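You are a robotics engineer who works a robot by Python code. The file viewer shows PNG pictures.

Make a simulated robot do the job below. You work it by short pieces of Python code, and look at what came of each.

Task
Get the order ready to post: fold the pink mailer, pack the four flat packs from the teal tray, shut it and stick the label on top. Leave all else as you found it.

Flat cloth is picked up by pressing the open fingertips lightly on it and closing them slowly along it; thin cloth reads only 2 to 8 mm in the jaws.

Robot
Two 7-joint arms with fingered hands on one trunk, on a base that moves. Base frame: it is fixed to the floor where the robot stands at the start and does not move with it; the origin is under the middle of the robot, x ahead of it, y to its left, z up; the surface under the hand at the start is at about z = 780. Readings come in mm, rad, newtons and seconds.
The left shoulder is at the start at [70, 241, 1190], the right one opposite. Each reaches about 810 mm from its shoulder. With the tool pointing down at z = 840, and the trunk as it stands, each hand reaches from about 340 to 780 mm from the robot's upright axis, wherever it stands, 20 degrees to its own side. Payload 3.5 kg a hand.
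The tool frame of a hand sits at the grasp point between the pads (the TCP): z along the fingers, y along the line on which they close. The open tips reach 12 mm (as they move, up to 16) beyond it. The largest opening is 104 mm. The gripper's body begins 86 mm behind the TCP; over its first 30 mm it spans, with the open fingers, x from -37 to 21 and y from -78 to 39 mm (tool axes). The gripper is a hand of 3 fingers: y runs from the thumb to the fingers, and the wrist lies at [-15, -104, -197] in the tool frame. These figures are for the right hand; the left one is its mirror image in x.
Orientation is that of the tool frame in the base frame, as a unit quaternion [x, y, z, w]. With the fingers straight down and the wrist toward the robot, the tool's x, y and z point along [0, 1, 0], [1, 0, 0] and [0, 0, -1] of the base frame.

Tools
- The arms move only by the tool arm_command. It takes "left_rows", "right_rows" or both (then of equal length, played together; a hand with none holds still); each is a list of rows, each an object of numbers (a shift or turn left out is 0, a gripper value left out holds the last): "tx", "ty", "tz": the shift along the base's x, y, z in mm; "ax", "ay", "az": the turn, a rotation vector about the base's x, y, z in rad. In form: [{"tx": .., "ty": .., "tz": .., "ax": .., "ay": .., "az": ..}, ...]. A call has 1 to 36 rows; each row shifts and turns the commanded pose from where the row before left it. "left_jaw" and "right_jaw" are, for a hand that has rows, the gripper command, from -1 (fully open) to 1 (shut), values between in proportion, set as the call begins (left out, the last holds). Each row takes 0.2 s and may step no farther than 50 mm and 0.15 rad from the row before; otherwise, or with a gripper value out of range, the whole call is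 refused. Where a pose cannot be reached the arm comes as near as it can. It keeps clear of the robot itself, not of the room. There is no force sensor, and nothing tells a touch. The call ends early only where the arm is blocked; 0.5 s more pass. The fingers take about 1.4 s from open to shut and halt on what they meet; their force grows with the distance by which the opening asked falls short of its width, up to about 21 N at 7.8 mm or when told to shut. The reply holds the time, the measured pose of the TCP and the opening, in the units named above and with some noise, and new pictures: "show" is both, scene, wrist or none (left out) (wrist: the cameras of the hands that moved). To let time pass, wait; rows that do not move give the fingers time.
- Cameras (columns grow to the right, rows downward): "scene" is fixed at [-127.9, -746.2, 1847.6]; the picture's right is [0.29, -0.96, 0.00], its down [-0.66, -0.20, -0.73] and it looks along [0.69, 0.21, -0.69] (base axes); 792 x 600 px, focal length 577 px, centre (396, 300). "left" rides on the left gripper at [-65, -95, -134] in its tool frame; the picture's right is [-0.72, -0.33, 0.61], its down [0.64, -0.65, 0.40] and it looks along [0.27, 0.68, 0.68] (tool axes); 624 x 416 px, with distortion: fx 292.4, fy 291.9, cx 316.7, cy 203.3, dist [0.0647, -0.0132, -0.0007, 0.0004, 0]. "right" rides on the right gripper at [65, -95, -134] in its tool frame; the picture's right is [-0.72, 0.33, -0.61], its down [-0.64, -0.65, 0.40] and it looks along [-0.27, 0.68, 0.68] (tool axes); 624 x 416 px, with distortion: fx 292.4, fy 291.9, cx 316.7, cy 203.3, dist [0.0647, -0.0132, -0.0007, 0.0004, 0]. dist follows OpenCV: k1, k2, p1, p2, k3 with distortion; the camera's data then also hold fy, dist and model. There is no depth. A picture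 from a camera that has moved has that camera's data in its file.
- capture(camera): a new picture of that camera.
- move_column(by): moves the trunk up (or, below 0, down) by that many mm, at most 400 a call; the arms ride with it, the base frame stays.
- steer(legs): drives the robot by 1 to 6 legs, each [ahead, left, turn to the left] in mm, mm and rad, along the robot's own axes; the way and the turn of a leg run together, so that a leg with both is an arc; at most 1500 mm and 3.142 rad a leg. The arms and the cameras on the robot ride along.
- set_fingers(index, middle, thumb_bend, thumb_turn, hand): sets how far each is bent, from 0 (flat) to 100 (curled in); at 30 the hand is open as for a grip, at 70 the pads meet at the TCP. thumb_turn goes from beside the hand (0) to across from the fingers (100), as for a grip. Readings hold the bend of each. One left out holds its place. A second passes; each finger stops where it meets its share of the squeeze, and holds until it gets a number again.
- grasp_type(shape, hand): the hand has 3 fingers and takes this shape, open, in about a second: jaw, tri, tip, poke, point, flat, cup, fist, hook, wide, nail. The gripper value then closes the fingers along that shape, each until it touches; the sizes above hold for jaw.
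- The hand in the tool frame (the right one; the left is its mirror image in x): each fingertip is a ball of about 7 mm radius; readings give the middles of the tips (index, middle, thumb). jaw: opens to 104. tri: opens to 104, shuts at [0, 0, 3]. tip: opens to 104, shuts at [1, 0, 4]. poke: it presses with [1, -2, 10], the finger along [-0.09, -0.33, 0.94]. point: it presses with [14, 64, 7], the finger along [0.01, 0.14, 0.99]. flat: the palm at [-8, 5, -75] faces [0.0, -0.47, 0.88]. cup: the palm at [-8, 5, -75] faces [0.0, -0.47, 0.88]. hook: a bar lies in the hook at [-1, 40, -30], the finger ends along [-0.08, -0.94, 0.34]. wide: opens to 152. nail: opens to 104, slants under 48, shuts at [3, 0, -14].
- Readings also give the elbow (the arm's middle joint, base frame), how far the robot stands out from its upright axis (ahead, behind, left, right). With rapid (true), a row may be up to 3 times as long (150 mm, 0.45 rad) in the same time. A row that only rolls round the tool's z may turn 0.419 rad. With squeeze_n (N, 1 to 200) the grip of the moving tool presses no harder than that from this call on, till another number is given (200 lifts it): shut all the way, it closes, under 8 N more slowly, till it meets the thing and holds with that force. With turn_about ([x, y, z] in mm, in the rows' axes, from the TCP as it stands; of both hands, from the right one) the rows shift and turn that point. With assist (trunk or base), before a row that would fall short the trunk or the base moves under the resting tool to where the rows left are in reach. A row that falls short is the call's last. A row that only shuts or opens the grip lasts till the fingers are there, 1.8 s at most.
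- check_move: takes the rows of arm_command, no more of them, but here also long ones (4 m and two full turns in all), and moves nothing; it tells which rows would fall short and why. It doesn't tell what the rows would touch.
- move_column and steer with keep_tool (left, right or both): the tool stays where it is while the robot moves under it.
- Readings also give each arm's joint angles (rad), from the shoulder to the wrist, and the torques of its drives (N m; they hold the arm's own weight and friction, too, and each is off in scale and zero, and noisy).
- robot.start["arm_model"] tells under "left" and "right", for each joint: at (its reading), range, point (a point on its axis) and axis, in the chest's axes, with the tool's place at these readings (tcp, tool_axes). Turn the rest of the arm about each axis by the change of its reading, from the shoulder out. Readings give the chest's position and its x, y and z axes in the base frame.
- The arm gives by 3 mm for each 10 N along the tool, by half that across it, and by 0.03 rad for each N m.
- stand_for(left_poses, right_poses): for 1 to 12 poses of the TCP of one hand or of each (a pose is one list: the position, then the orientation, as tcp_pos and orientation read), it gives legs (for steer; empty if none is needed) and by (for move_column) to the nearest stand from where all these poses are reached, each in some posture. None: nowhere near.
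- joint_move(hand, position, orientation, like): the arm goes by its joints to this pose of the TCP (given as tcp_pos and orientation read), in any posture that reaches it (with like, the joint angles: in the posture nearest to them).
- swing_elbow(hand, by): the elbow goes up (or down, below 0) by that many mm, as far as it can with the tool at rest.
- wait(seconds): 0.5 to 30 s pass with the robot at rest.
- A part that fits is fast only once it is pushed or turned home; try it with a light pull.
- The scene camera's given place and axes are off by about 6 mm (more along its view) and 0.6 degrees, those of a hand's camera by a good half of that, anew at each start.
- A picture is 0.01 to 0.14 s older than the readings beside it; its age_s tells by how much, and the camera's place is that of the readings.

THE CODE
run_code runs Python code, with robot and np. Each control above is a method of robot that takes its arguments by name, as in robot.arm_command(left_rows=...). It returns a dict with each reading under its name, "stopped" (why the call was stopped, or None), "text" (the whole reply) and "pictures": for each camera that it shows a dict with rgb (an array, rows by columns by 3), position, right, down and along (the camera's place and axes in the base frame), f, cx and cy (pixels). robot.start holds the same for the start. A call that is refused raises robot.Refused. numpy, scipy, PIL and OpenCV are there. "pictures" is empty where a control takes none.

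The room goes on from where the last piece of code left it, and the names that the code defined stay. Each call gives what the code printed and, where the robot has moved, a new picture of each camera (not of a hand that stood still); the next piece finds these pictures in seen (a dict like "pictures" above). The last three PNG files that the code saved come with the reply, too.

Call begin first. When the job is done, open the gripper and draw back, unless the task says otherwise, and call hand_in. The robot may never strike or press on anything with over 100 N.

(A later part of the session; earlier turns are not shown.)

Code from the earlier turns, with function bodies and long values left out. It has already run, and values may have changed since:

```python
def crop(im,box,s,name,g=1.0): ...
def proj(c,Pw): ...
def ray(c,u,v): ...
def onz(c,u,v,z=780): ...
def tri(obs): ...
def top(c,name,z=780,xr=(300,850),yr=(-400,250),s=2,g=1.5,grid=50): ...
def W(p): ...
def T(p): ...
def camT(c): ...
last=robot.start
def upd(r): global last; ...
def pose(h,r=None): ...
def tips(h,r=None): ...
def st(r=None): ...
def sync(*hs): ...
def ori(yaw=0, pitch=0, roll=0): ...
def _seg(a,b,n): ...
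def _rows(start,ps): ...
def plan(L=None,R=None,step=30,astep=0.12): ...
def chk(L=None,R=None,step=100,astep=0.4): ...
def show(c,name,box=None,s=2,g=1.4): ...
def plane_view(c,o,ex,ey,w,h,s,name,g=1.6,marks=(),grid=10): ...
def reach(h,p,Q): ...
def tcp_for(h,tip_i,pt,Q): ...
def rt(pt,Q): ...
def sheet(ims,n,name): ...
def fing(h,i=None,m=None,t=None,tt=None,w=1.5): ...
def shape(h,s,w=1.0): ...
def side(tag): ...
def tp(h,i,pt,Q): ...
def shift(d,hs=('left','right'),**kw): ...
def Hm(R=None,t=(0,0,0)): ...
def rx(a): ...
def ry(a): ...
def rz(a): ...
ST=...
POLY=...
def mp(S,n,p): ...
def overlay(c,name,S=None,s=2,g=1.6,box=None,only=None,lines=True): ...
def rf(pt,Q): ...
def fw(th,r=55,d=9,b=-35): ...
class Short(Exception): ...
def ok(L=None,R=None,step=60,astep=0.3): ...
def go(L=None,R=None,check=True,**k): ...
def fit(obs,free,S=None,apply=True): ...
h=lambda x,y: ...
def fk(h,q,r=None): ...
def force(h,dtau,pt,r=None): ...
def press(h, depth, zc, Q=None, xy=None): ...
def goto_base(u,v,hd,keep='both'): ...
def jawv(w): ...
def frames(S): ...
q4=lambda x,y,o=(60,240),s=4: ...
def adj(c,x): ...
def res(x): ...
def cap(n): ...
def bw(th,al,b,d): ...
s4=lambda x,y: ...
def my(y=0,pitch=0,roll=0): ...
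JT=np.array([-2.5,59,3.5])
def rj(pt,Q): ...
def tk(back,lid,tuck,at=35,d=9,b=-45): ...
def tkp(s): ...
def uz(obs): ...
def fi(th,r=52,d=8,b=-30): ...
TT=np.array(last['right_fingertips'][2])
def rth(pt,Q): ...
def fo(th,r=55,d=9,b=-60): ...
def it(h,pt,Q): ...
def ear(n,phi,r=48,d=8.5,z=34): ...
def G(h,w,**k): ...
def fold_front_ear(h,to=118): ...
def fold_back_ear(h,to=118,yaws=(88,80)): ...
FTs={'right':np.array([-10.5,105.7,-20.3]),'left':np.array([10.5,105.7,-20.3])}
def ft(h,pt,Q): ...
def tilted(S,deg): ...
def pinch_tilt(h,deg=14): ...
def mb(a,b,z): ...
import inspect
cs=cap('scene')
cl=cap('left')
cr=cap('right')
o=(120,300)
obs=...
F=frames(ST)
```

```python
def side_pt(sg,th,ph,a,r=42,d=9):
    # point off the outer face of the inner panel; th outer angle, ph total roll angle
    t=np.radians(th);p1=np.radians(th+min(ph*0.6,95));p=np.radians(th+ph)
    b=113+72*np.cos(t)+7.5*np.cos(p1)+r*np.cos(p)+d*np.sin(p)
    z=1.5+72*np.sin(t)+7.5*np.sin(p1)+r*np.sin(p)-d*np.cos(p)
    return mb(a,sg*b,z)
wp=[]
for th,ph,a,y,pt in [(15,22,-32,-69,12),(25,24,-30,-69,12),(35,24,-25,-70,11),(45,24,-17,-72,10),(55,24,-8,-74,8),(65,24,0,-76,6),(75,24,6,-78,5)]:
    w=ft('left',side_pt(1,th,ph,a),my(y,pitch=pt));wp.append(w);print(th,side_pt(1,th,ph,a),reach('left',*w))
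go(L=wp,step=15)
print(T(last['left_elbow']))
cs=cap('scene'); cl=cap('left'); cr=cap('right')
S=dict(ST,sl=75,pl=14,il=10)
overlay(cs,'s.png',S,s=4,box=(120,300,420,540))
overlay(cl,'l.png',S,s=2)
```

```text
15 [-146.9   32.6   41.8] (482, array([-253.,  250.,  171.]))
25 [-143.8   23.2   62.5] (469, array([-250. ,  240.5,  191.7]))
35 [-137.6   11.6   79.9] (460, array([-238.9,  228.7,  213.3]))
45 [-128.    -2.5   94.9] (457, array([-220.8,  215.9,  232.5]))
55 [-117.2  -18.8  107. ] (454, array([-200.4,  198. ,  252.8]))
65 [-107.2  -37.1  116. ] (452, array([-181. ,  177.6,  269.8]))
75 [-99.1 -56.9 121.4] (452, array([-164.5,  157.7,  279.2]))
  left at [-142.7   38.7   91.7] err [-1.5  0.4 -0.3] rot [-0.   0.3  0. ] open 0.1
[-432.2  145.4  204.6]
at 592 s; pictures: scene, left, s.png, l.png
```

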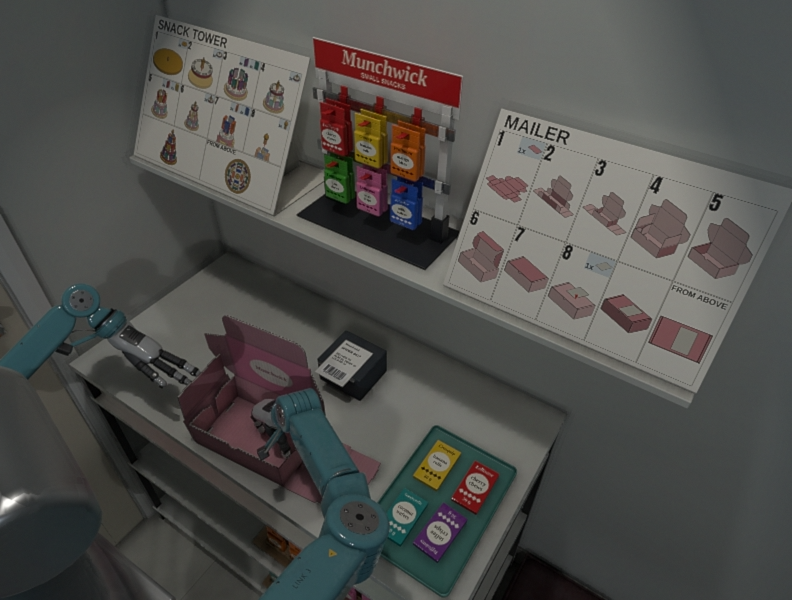

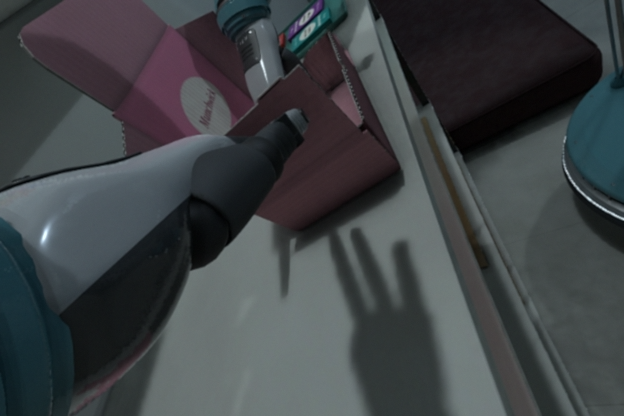

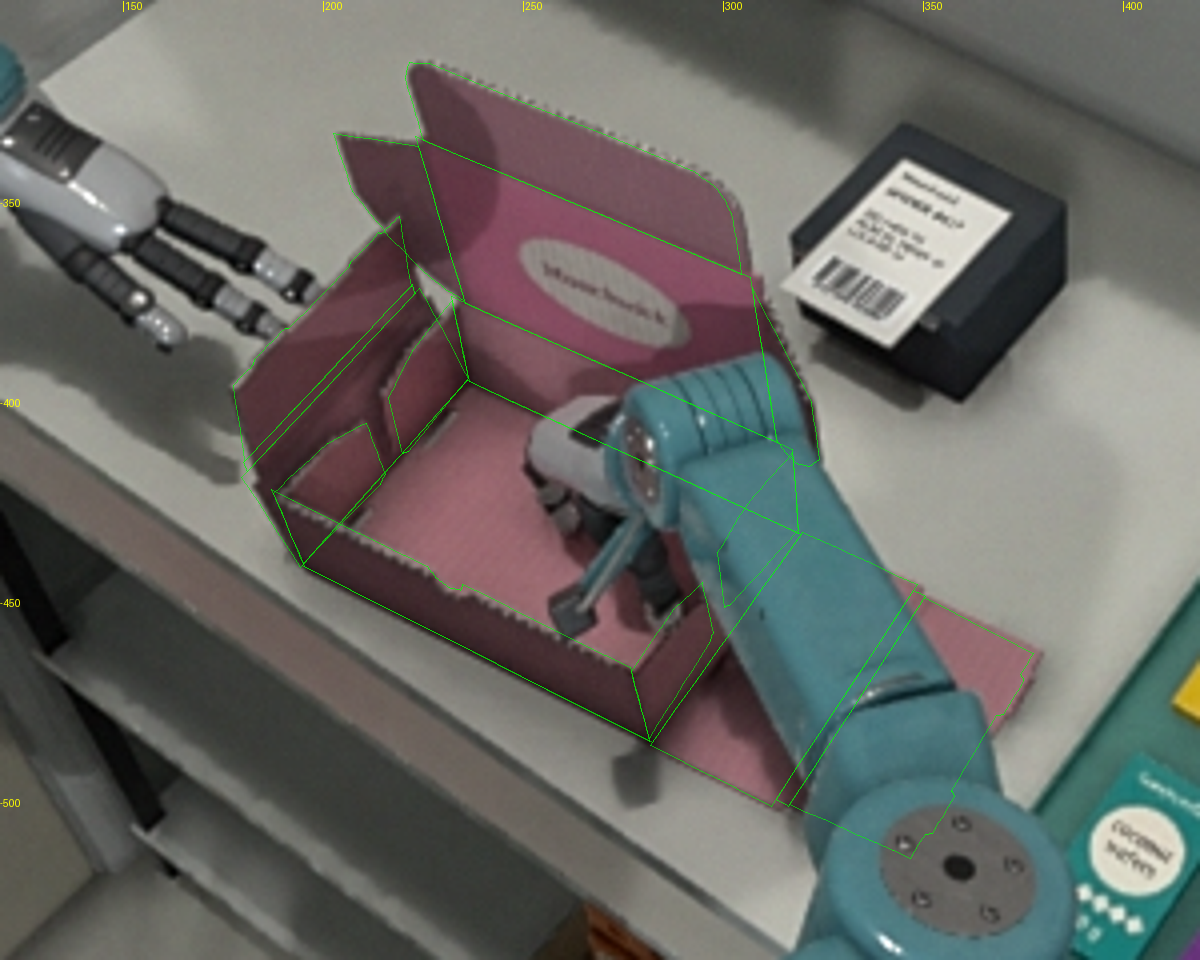

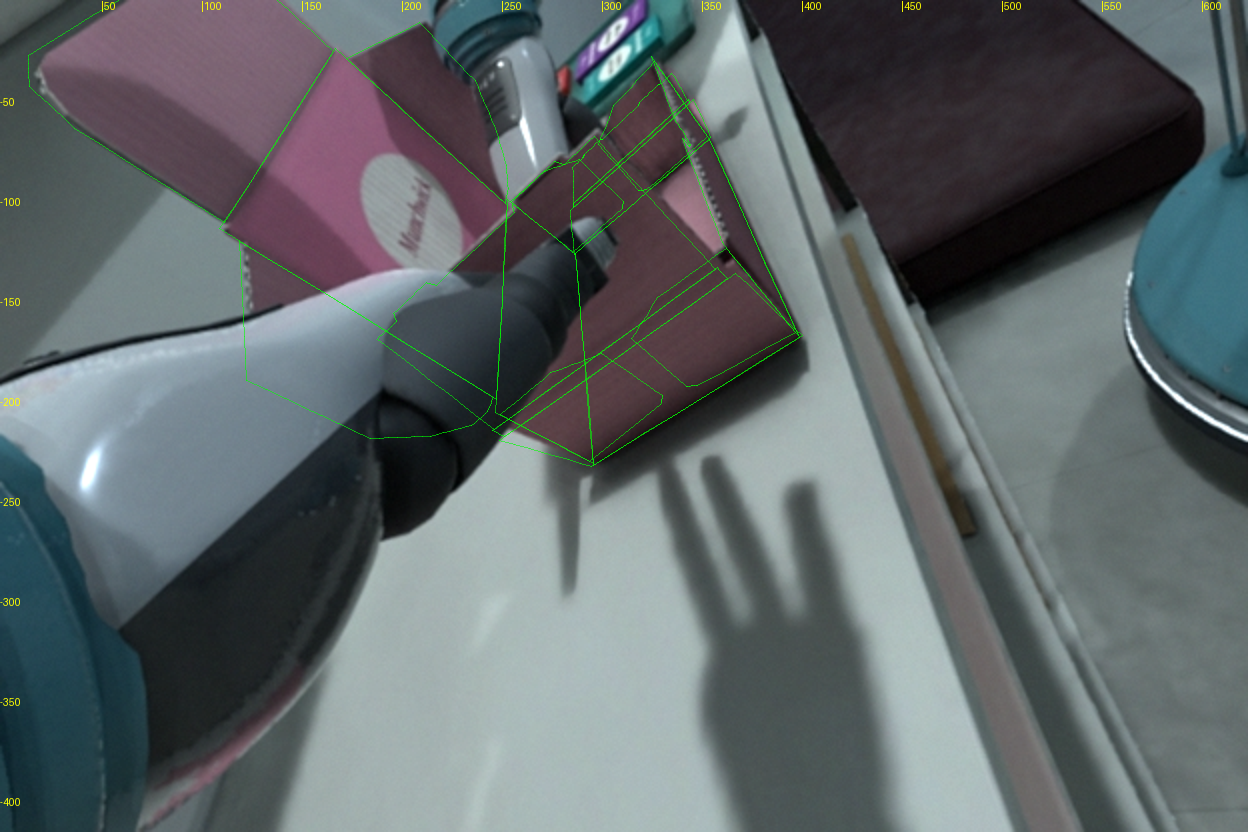

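```python
wp=[]
for th,ph,a,y,pt in [(84,24,9,-80,4),(90,28,11,-83,2),(91,42,12,-86,0),(91,56,12,-88,-2),(91,70,12,-90,-4)]:
    w=ft('left',side_pt(1,th,ph,a),my(y,pitch=pt));wp.append(w);print(th,side_pt(1,th,ph,a),reach('left',*w))
go(L=wp,step=10)
print(T(last['left_elbow']))
cs=cap('scene'); cl=cap('left'); cr=cap('right')
S=dict(ST,sl=91,pl=42,il=28)
overlay(cs,'s.png',S,s=4,box=(120,300,420,540))
overlay(cl,'l.png',S,s=2)
overlay(cr,'r.png',S,s=2)
```

```text
84 [-94.1 -75.5 123.3] (452, array([-151.2,  138.6,  284.9]))
90 [-90.4 -91.1 122. ] (456, array([-134.9,  120. ,  291.3]))
91 [ -88.  -103.6  117.1] (461, array([-120.4,  103.6,  293.8]))
91 [ -87.1 -112.8  110.1] (464, array([-111.3,   89.2,  294. ]))
91 [ -86.3 -120.1  101.2] (467, array([-102.7,   76.2,  292.1]))
  left at [-108.9  -14.7   89.5] err [-0.8  0.2  1.2] rot [-0.5  0.1 -0. ] open 0.1
[-369.   105.7  211.4]
at 595 s; pictures: scene, left, s.png, l.png, r.png
```

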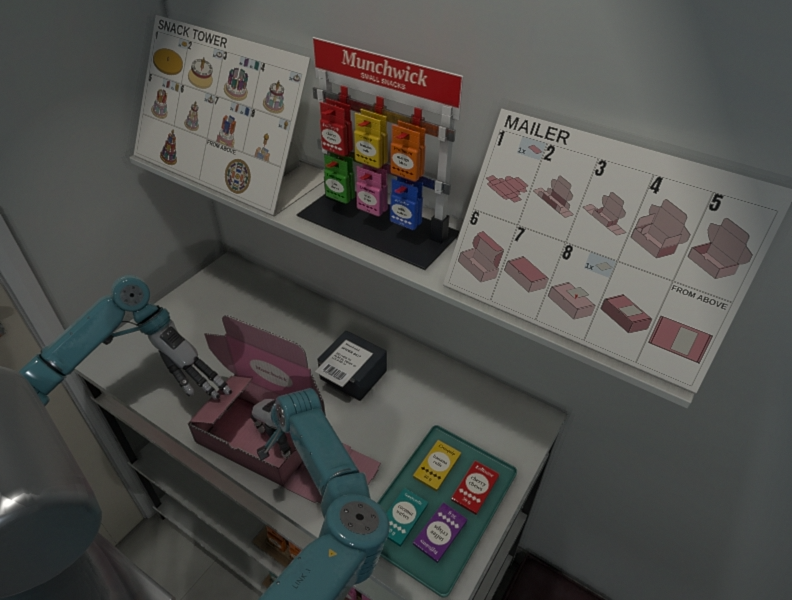

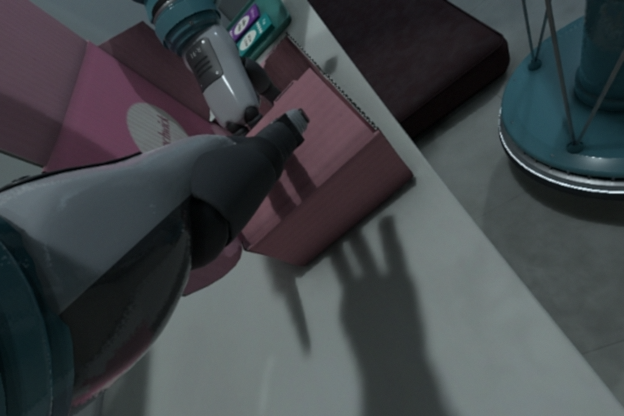

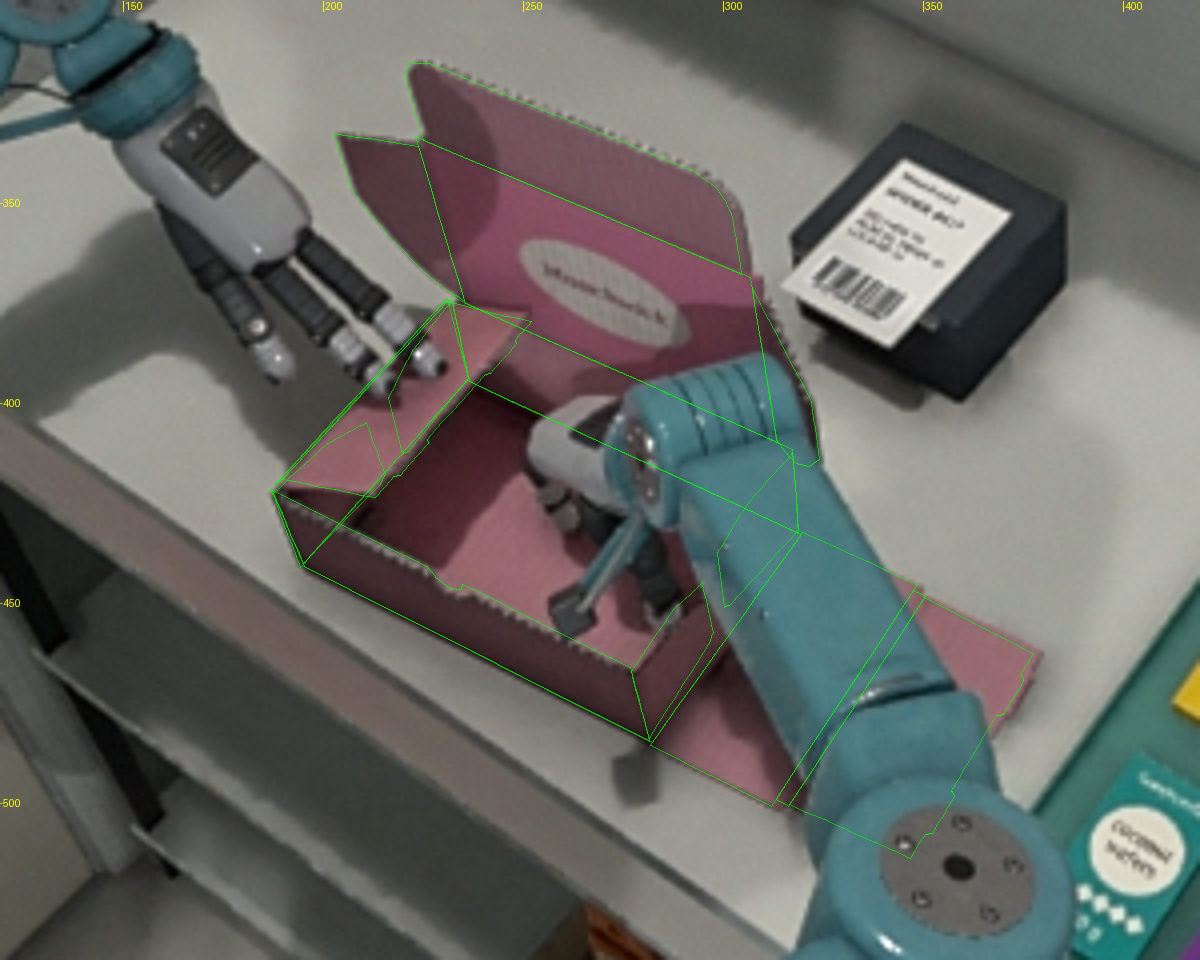

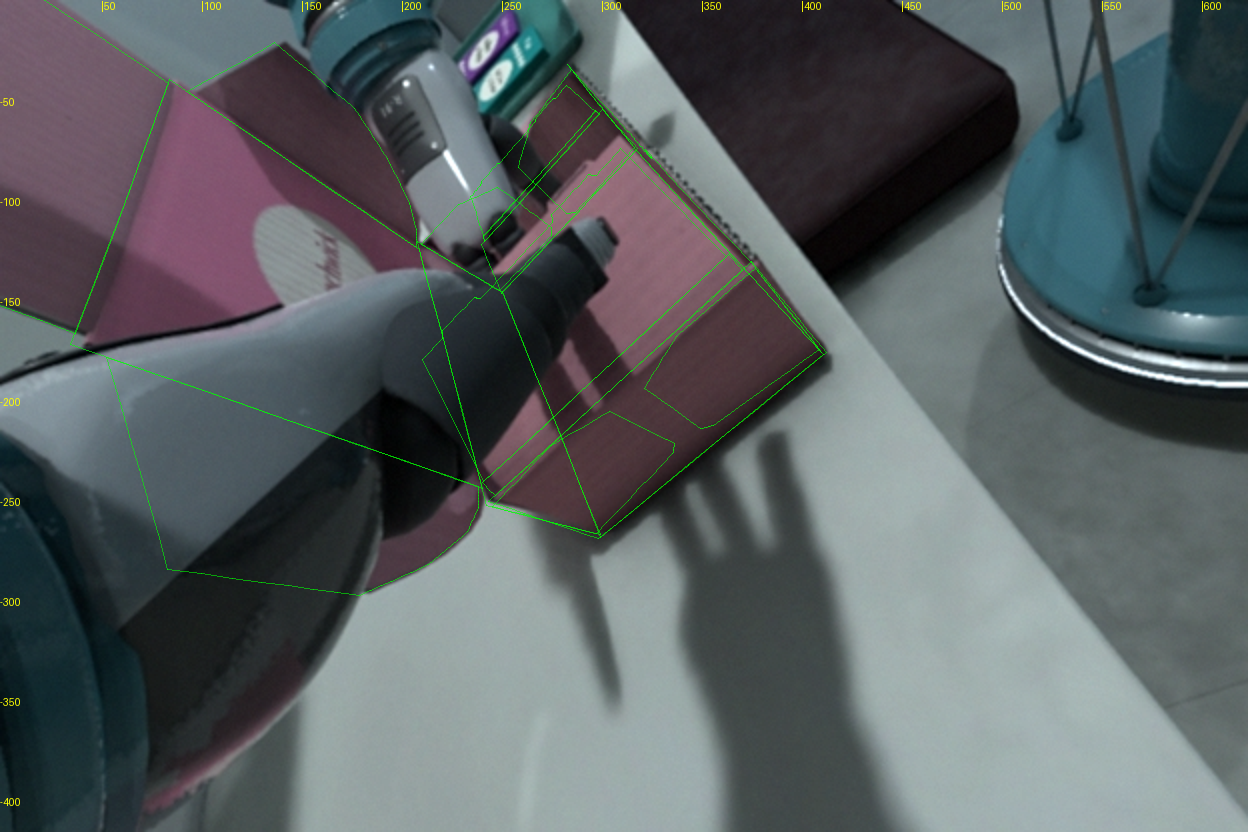

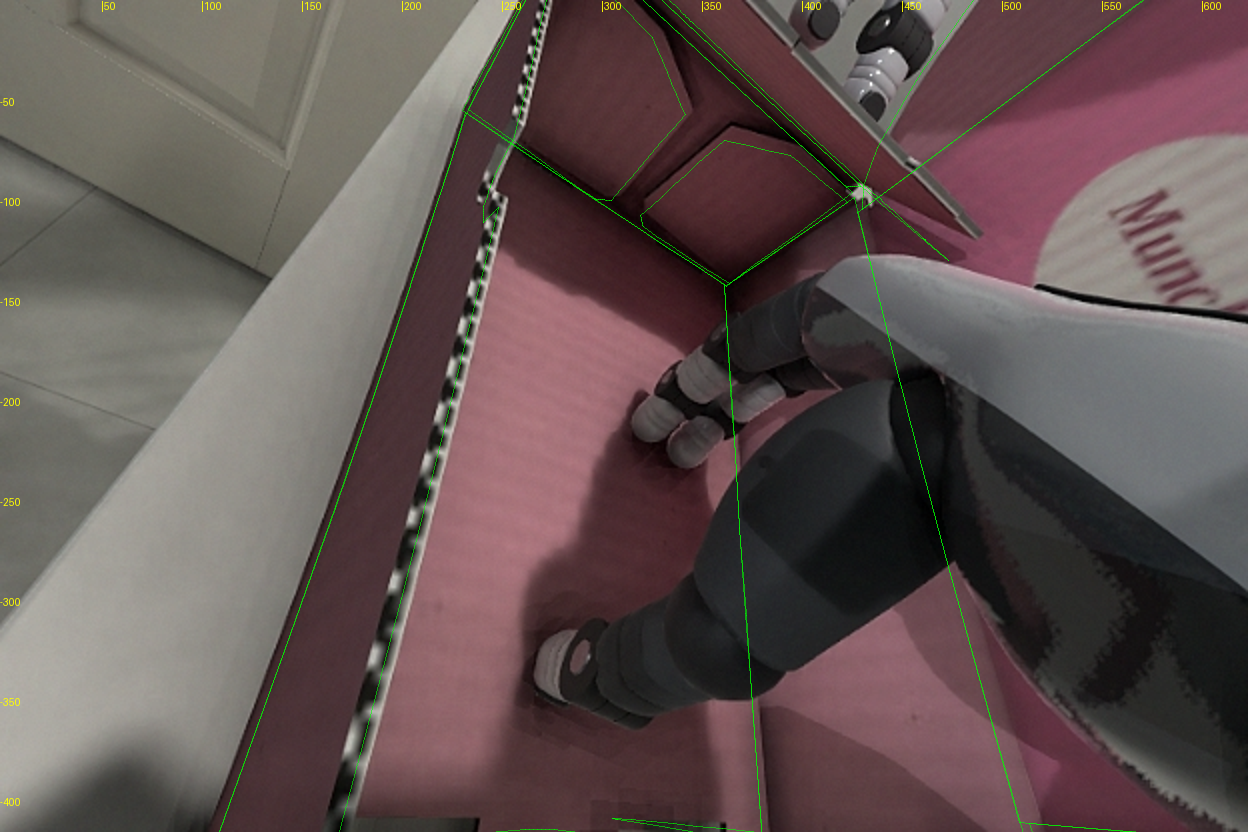

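```python
wp=[]
for th,ph,a,y,pt in [(91,85,12,-90,-8),(91,100,12,-90,-13),(90,115,12,-90,-18)]:
    w=ft('left',side_pt(1,th,ph,a),my(y,pitch=pt));wp.append(w);print(th,side_pt(1,th,ph,a),reach('left',*w))
go(L=wp,step=8)
upd(robot.wait(seconds=4))
print(T(last['left_elbow']))
cs=cap('scene'); cl=cap('left'); cr=cap('right')
S=dict(ST,sl=90,pl=70,il=45)
overlay(cs,'s.png',S,s=4,box=(120,300,420,540))
overlay(cl,'l.png',S,s=2)
overlay(cr,'r.png',S,s=2,lines=False)
```

```text
91 [ -85.7 -125.3   90. ] (462, array([-100.7,   57.2,  294.2]))
91 [ -85.5 -127.6   77.9] (458, array([-98.5,  36.5, 297.3]))
90 [ -85.7 -125.8   66.6] (455, array([-96.6,  18.7, 299.4]))
  left at [-108.1  -22.5   80.1] err [-0.6 -1.8  0.1] rot [-0.5 -0.2 -0.1] open 0.1
[-352.8   99.1  213.5]
at 600 s; pictures: scene, left, s.png, l.png, r.png
```

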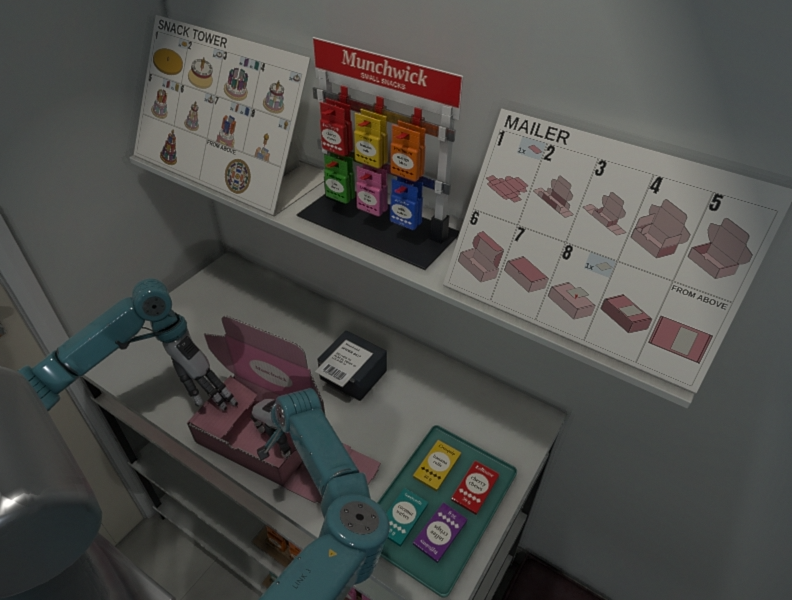

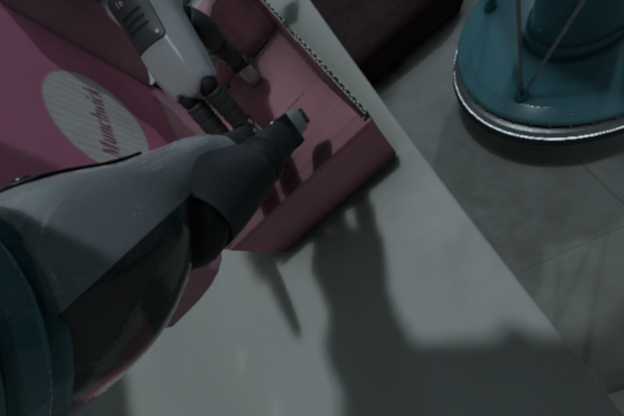

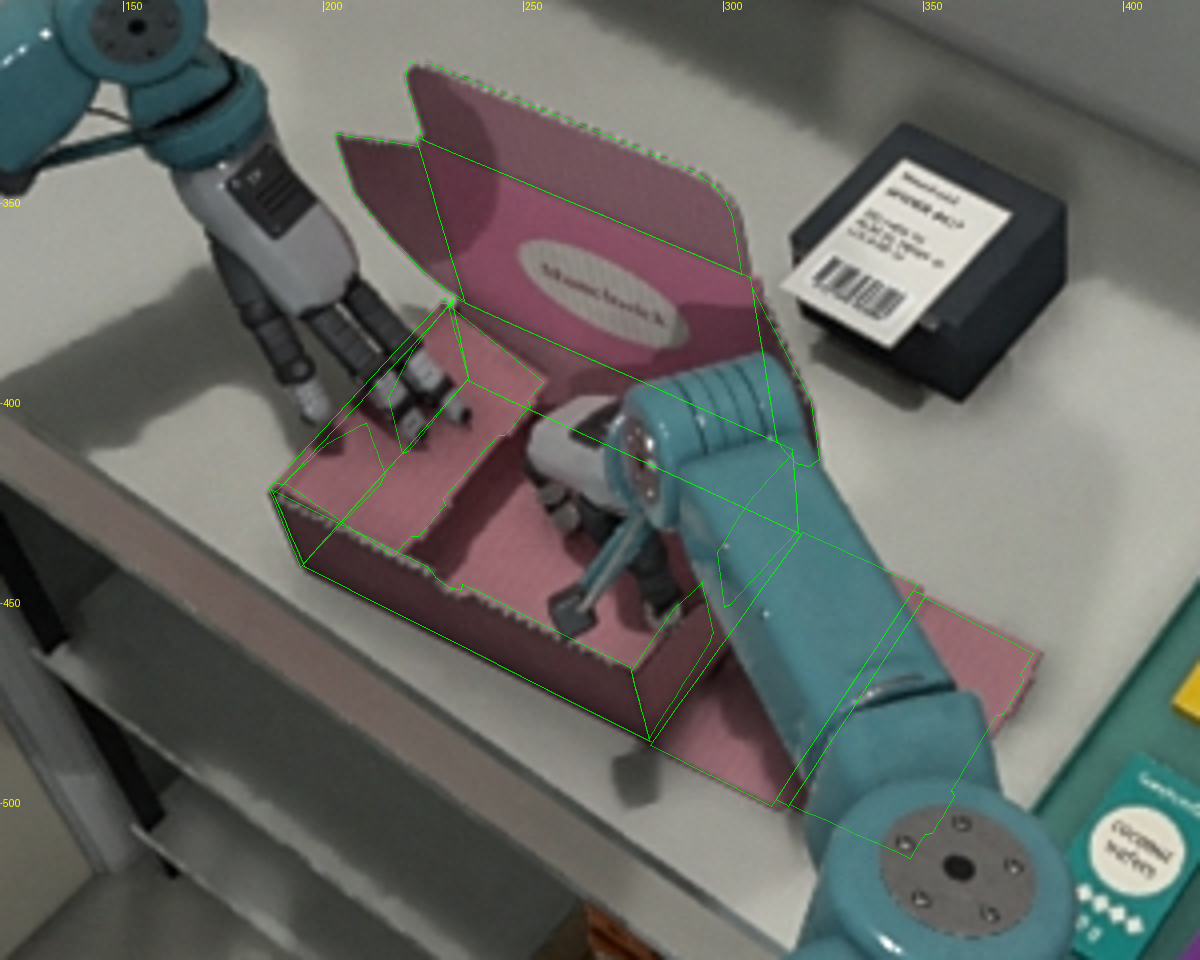

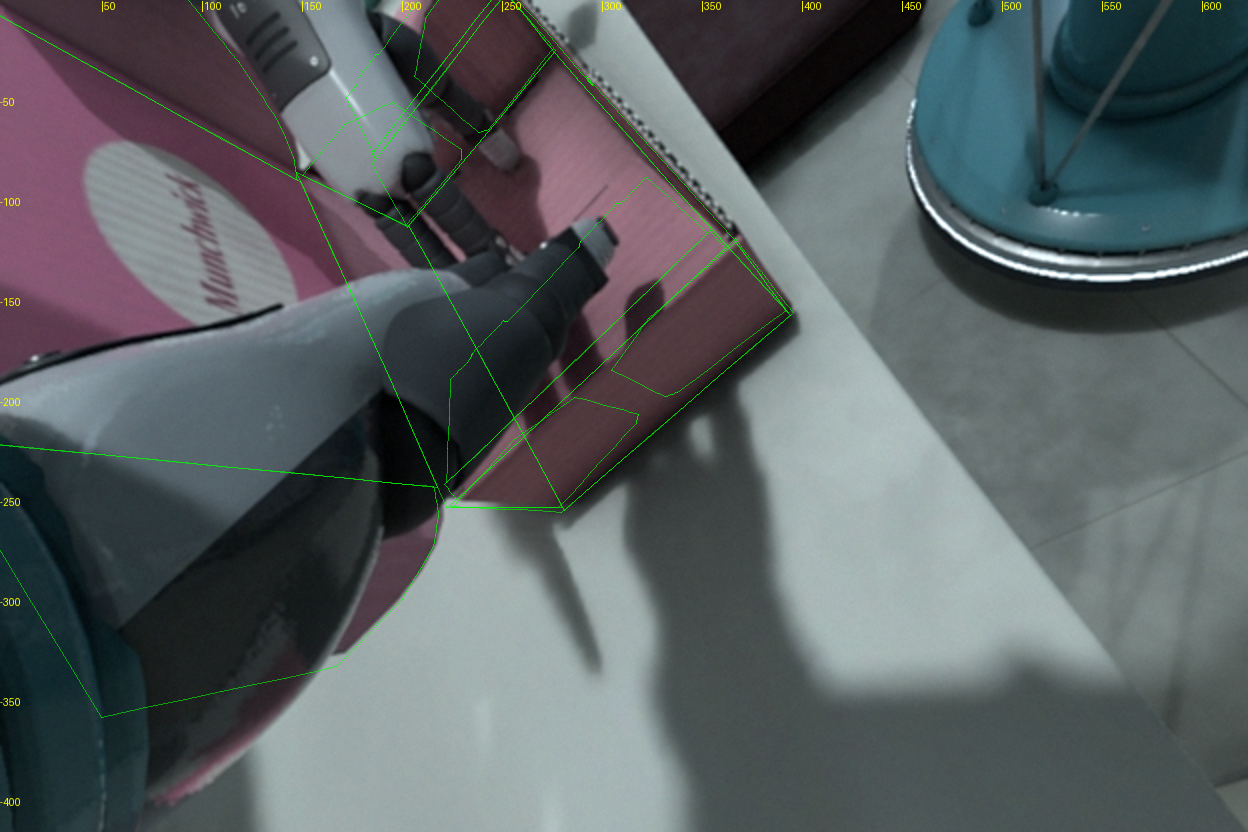

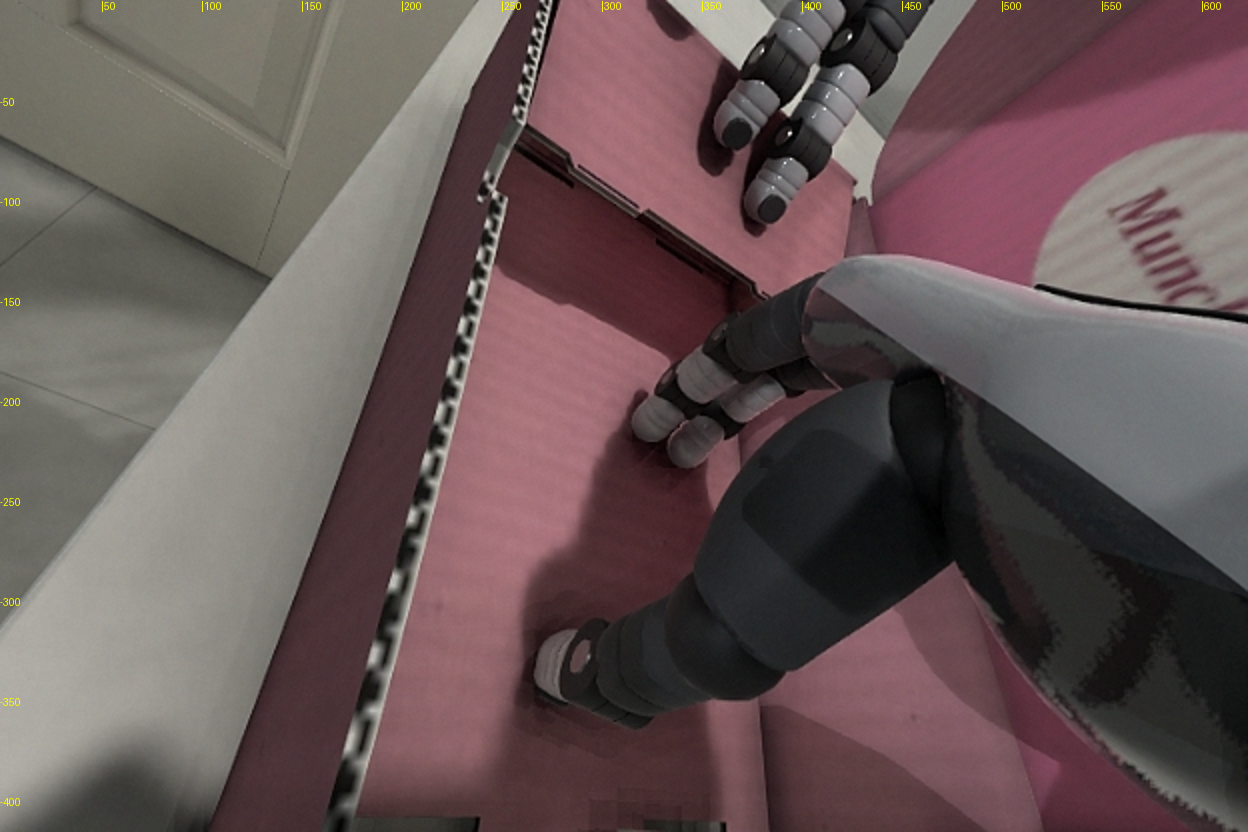

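```python
w=ft('left',side_pt(1,90,128,12,r=44),my(-90,pitch=-24))
go(L=w,step=8);upd(robot.wait(seconds=4))
c1=cap('right')
wp=[ft('left',mb(12,72,75),my(-90,pitch=-18)),ft('left',mb(12,80,100),my(-90,pitch=-10)),ft('left',mb(12,105,130),my(-90,pitch=-5)),ft('left',mb(12,110,180),my(-90,pitch=0))]
go(L=wp,step=15)
shape('left','jaw',1.5);sync('left')
st()
cs=cap('scene'); cl=cap('left'); cr=cap('right')
S=dict(ST,sl=68,pl=50,il=28)
overlay(cs,'s.png',S,s=4,box=(120,300,420,540))
overlay(cl,'l.png',S,s=2)
overlay(c1,'r.png',S,s=1.5,lines=False)
```

```text
left at [-108.1  -22.    79.6] err [-0.7 -0.7 -0.1] rot [-0.4 -0.3 -0. ] open 96.0
  left at [-115.2   23.9  158.2] err [-3.   0.  -1.5] rot [ 0.1  0.2 -0.2] open 0.0
t 609.3 stopped None robot [-613.4 -329. ] -15.6 chest [-552.4 -329.9  370.9]
left [-115.1   23.7  158.1] y [0.1, -0.99, -0.0] z [-0.0, 0.0, -1.0] jaw open 97.5 elb [-367.8  138.1  250.8] q [1.0, 0.88, -0.37, 1.43, 1.63, -1.79, -1.12]
   tips [[-114.6, -33.9, 154.9], [-98.7, -33.8, 154.4], [-121.5, 83.6, 156.8]] bend [30.0, 30.0, 35.0, 97.0]
right [ -85.3 -225.9   14.7] y [0.26, 0.96, 0.01] z [0.0, 0.01, -1.0] jaw open 67.1 elb [-251.5 -562.3  252.6] q [1.35, 0.07, -1.49, 1.14, 1.37, -0.82, -0.3]
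   tips [[-80.6, -186.0, 10.7], [-63.9, -189.1, 12.2], [-97.5, -267.7, 10.5]] bend [45.0, 44.0, 44.0, 99.0]
at 610 s; pictures: scene, left, s.png, l.png, r.png
```

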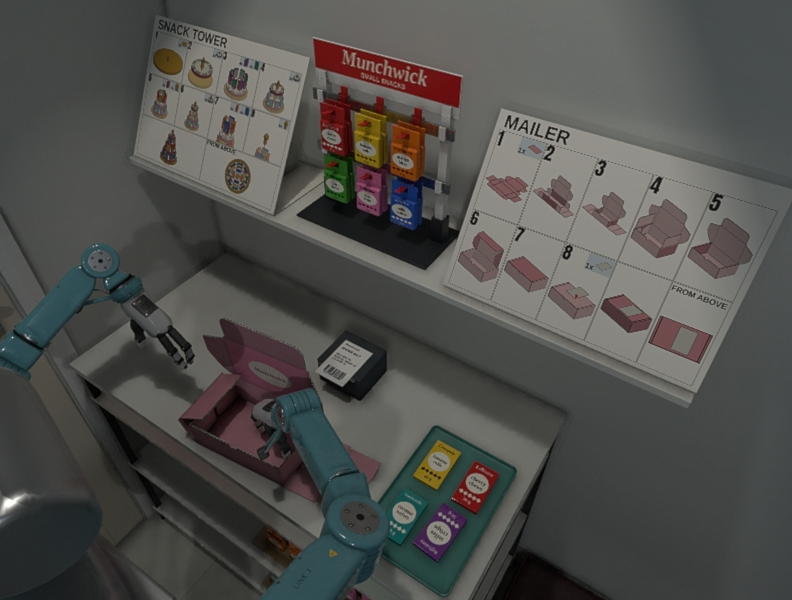

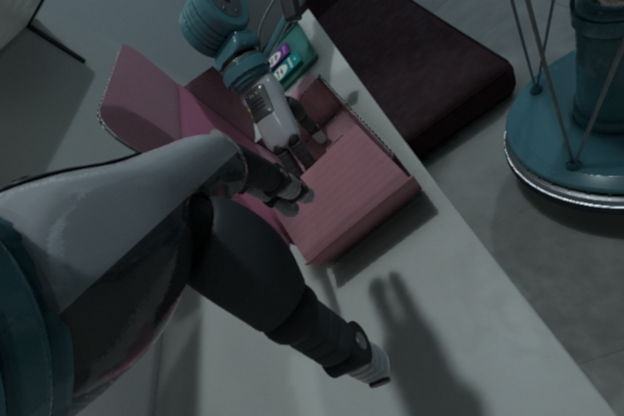

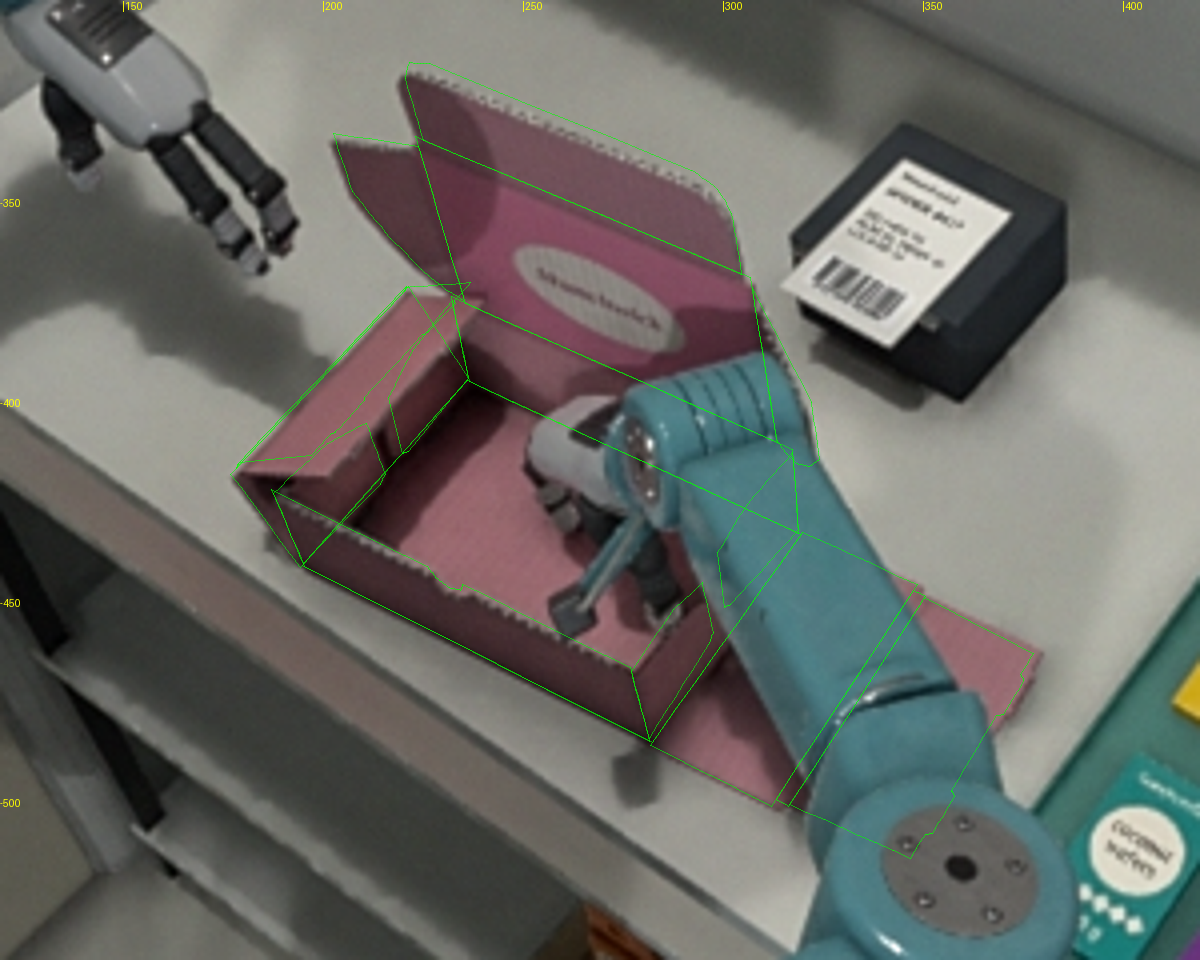

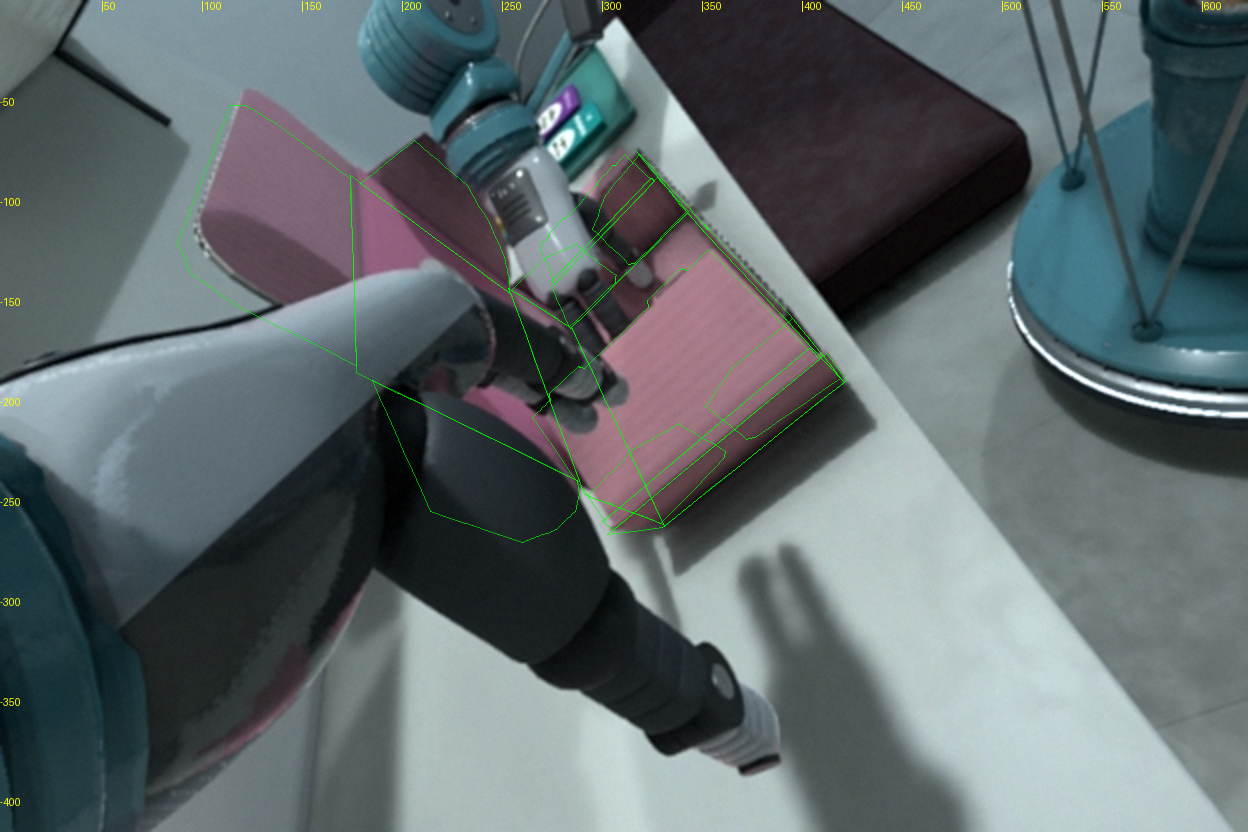

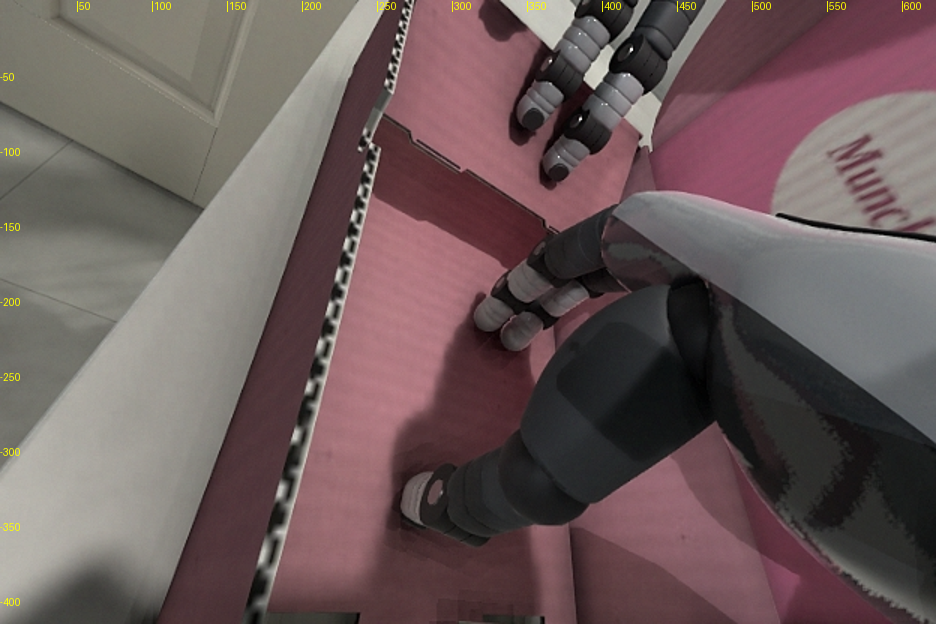

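```python
go(L=(mb(-2,140,135),my(-90,pitch=20)),lj=jawv(42));upd(robot.wait(seconds=1.5))
tl=np.array(last['left_fingertips']);print(tl,last['left_opening'])
FJ=(tl[0]+tl[1])/2; TJ=tl[2]
def fj(b,z,pt,sg=1,a=0,F=None):
    Q=my(-90*sg,pitch=pt);return (mb(a,sg*b,z)-Q.apply(FJ if F is None else F),Q)
def loc(p): return (np.linalg.inv(frames(ST)['base'])@np.r_[p,1])[:3]+[0,0,ST['z']]
seq=[(112,116,20),(96,102,20),(81,93,20),(70,85,20),(67,72,14)]
for s in seq:
    w=fj(*s);print(s,'thumb',loc(w[0]+w[1].apply(TJ)),reach('left',*w))
go(L=[fj(*s) for s in seq],step=8)
print([loc(t) for t in tips('left')])
cs=cap('scene'); cl=cap('left'); cr=cap('right')
S=dict(ST,sl=90,pl=70,il=38)
overlay(cs,'s.png',S,s=4,box=(120,300,420,540))
overlay(cl,'l.png',S,s=2)
overlay(cr,'r.png',S,s=1.5,lines=False)
```

```text
left at [-106.1  -50.2  138.6] err [1.6 1.6 3.6] rot [-0.4  0.1  0.2] open 45.1
[[ -5.8  28.6   4.6]
 [ 10.6  27.5   4.3]
 [  0.2 -29.1   3.5]] 41.4
(112, 116, 20) thumb [ -2.2 166.   97.3] (481, array([-110.7,  113.8,  260.1]))
(96, 102, 20) thumb [ -2.2 150.   83.3] (479, array([-109. ,   97.9,  246.1]))
(81, 93, 20) thumb [ -2.2 135.   74.3] (477, array([-107.4,   83. ,  237.1]))
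(70, 85, 20) thumb [ -2.2 124.   66.3] (477, array([-106.2,   72. ,  229.1]))
(67, 72, 14) thumb [ -2.2 122.7  59.1] (471, array([-104.2,   53. ,  235.5]))
  left at [-101.1  -95.9   72.6] err [2.2 0.4 3.1] rot [-0.  -0.2  0.4] open 41.2
[array([-5.8, 66.6, 75.1]), array([10.6, 67.8, 75.1]), array([ -0.3, 123.3,  62.8])]
at 619 s; pictures: scene, left, s.png, l.png, r.png
```

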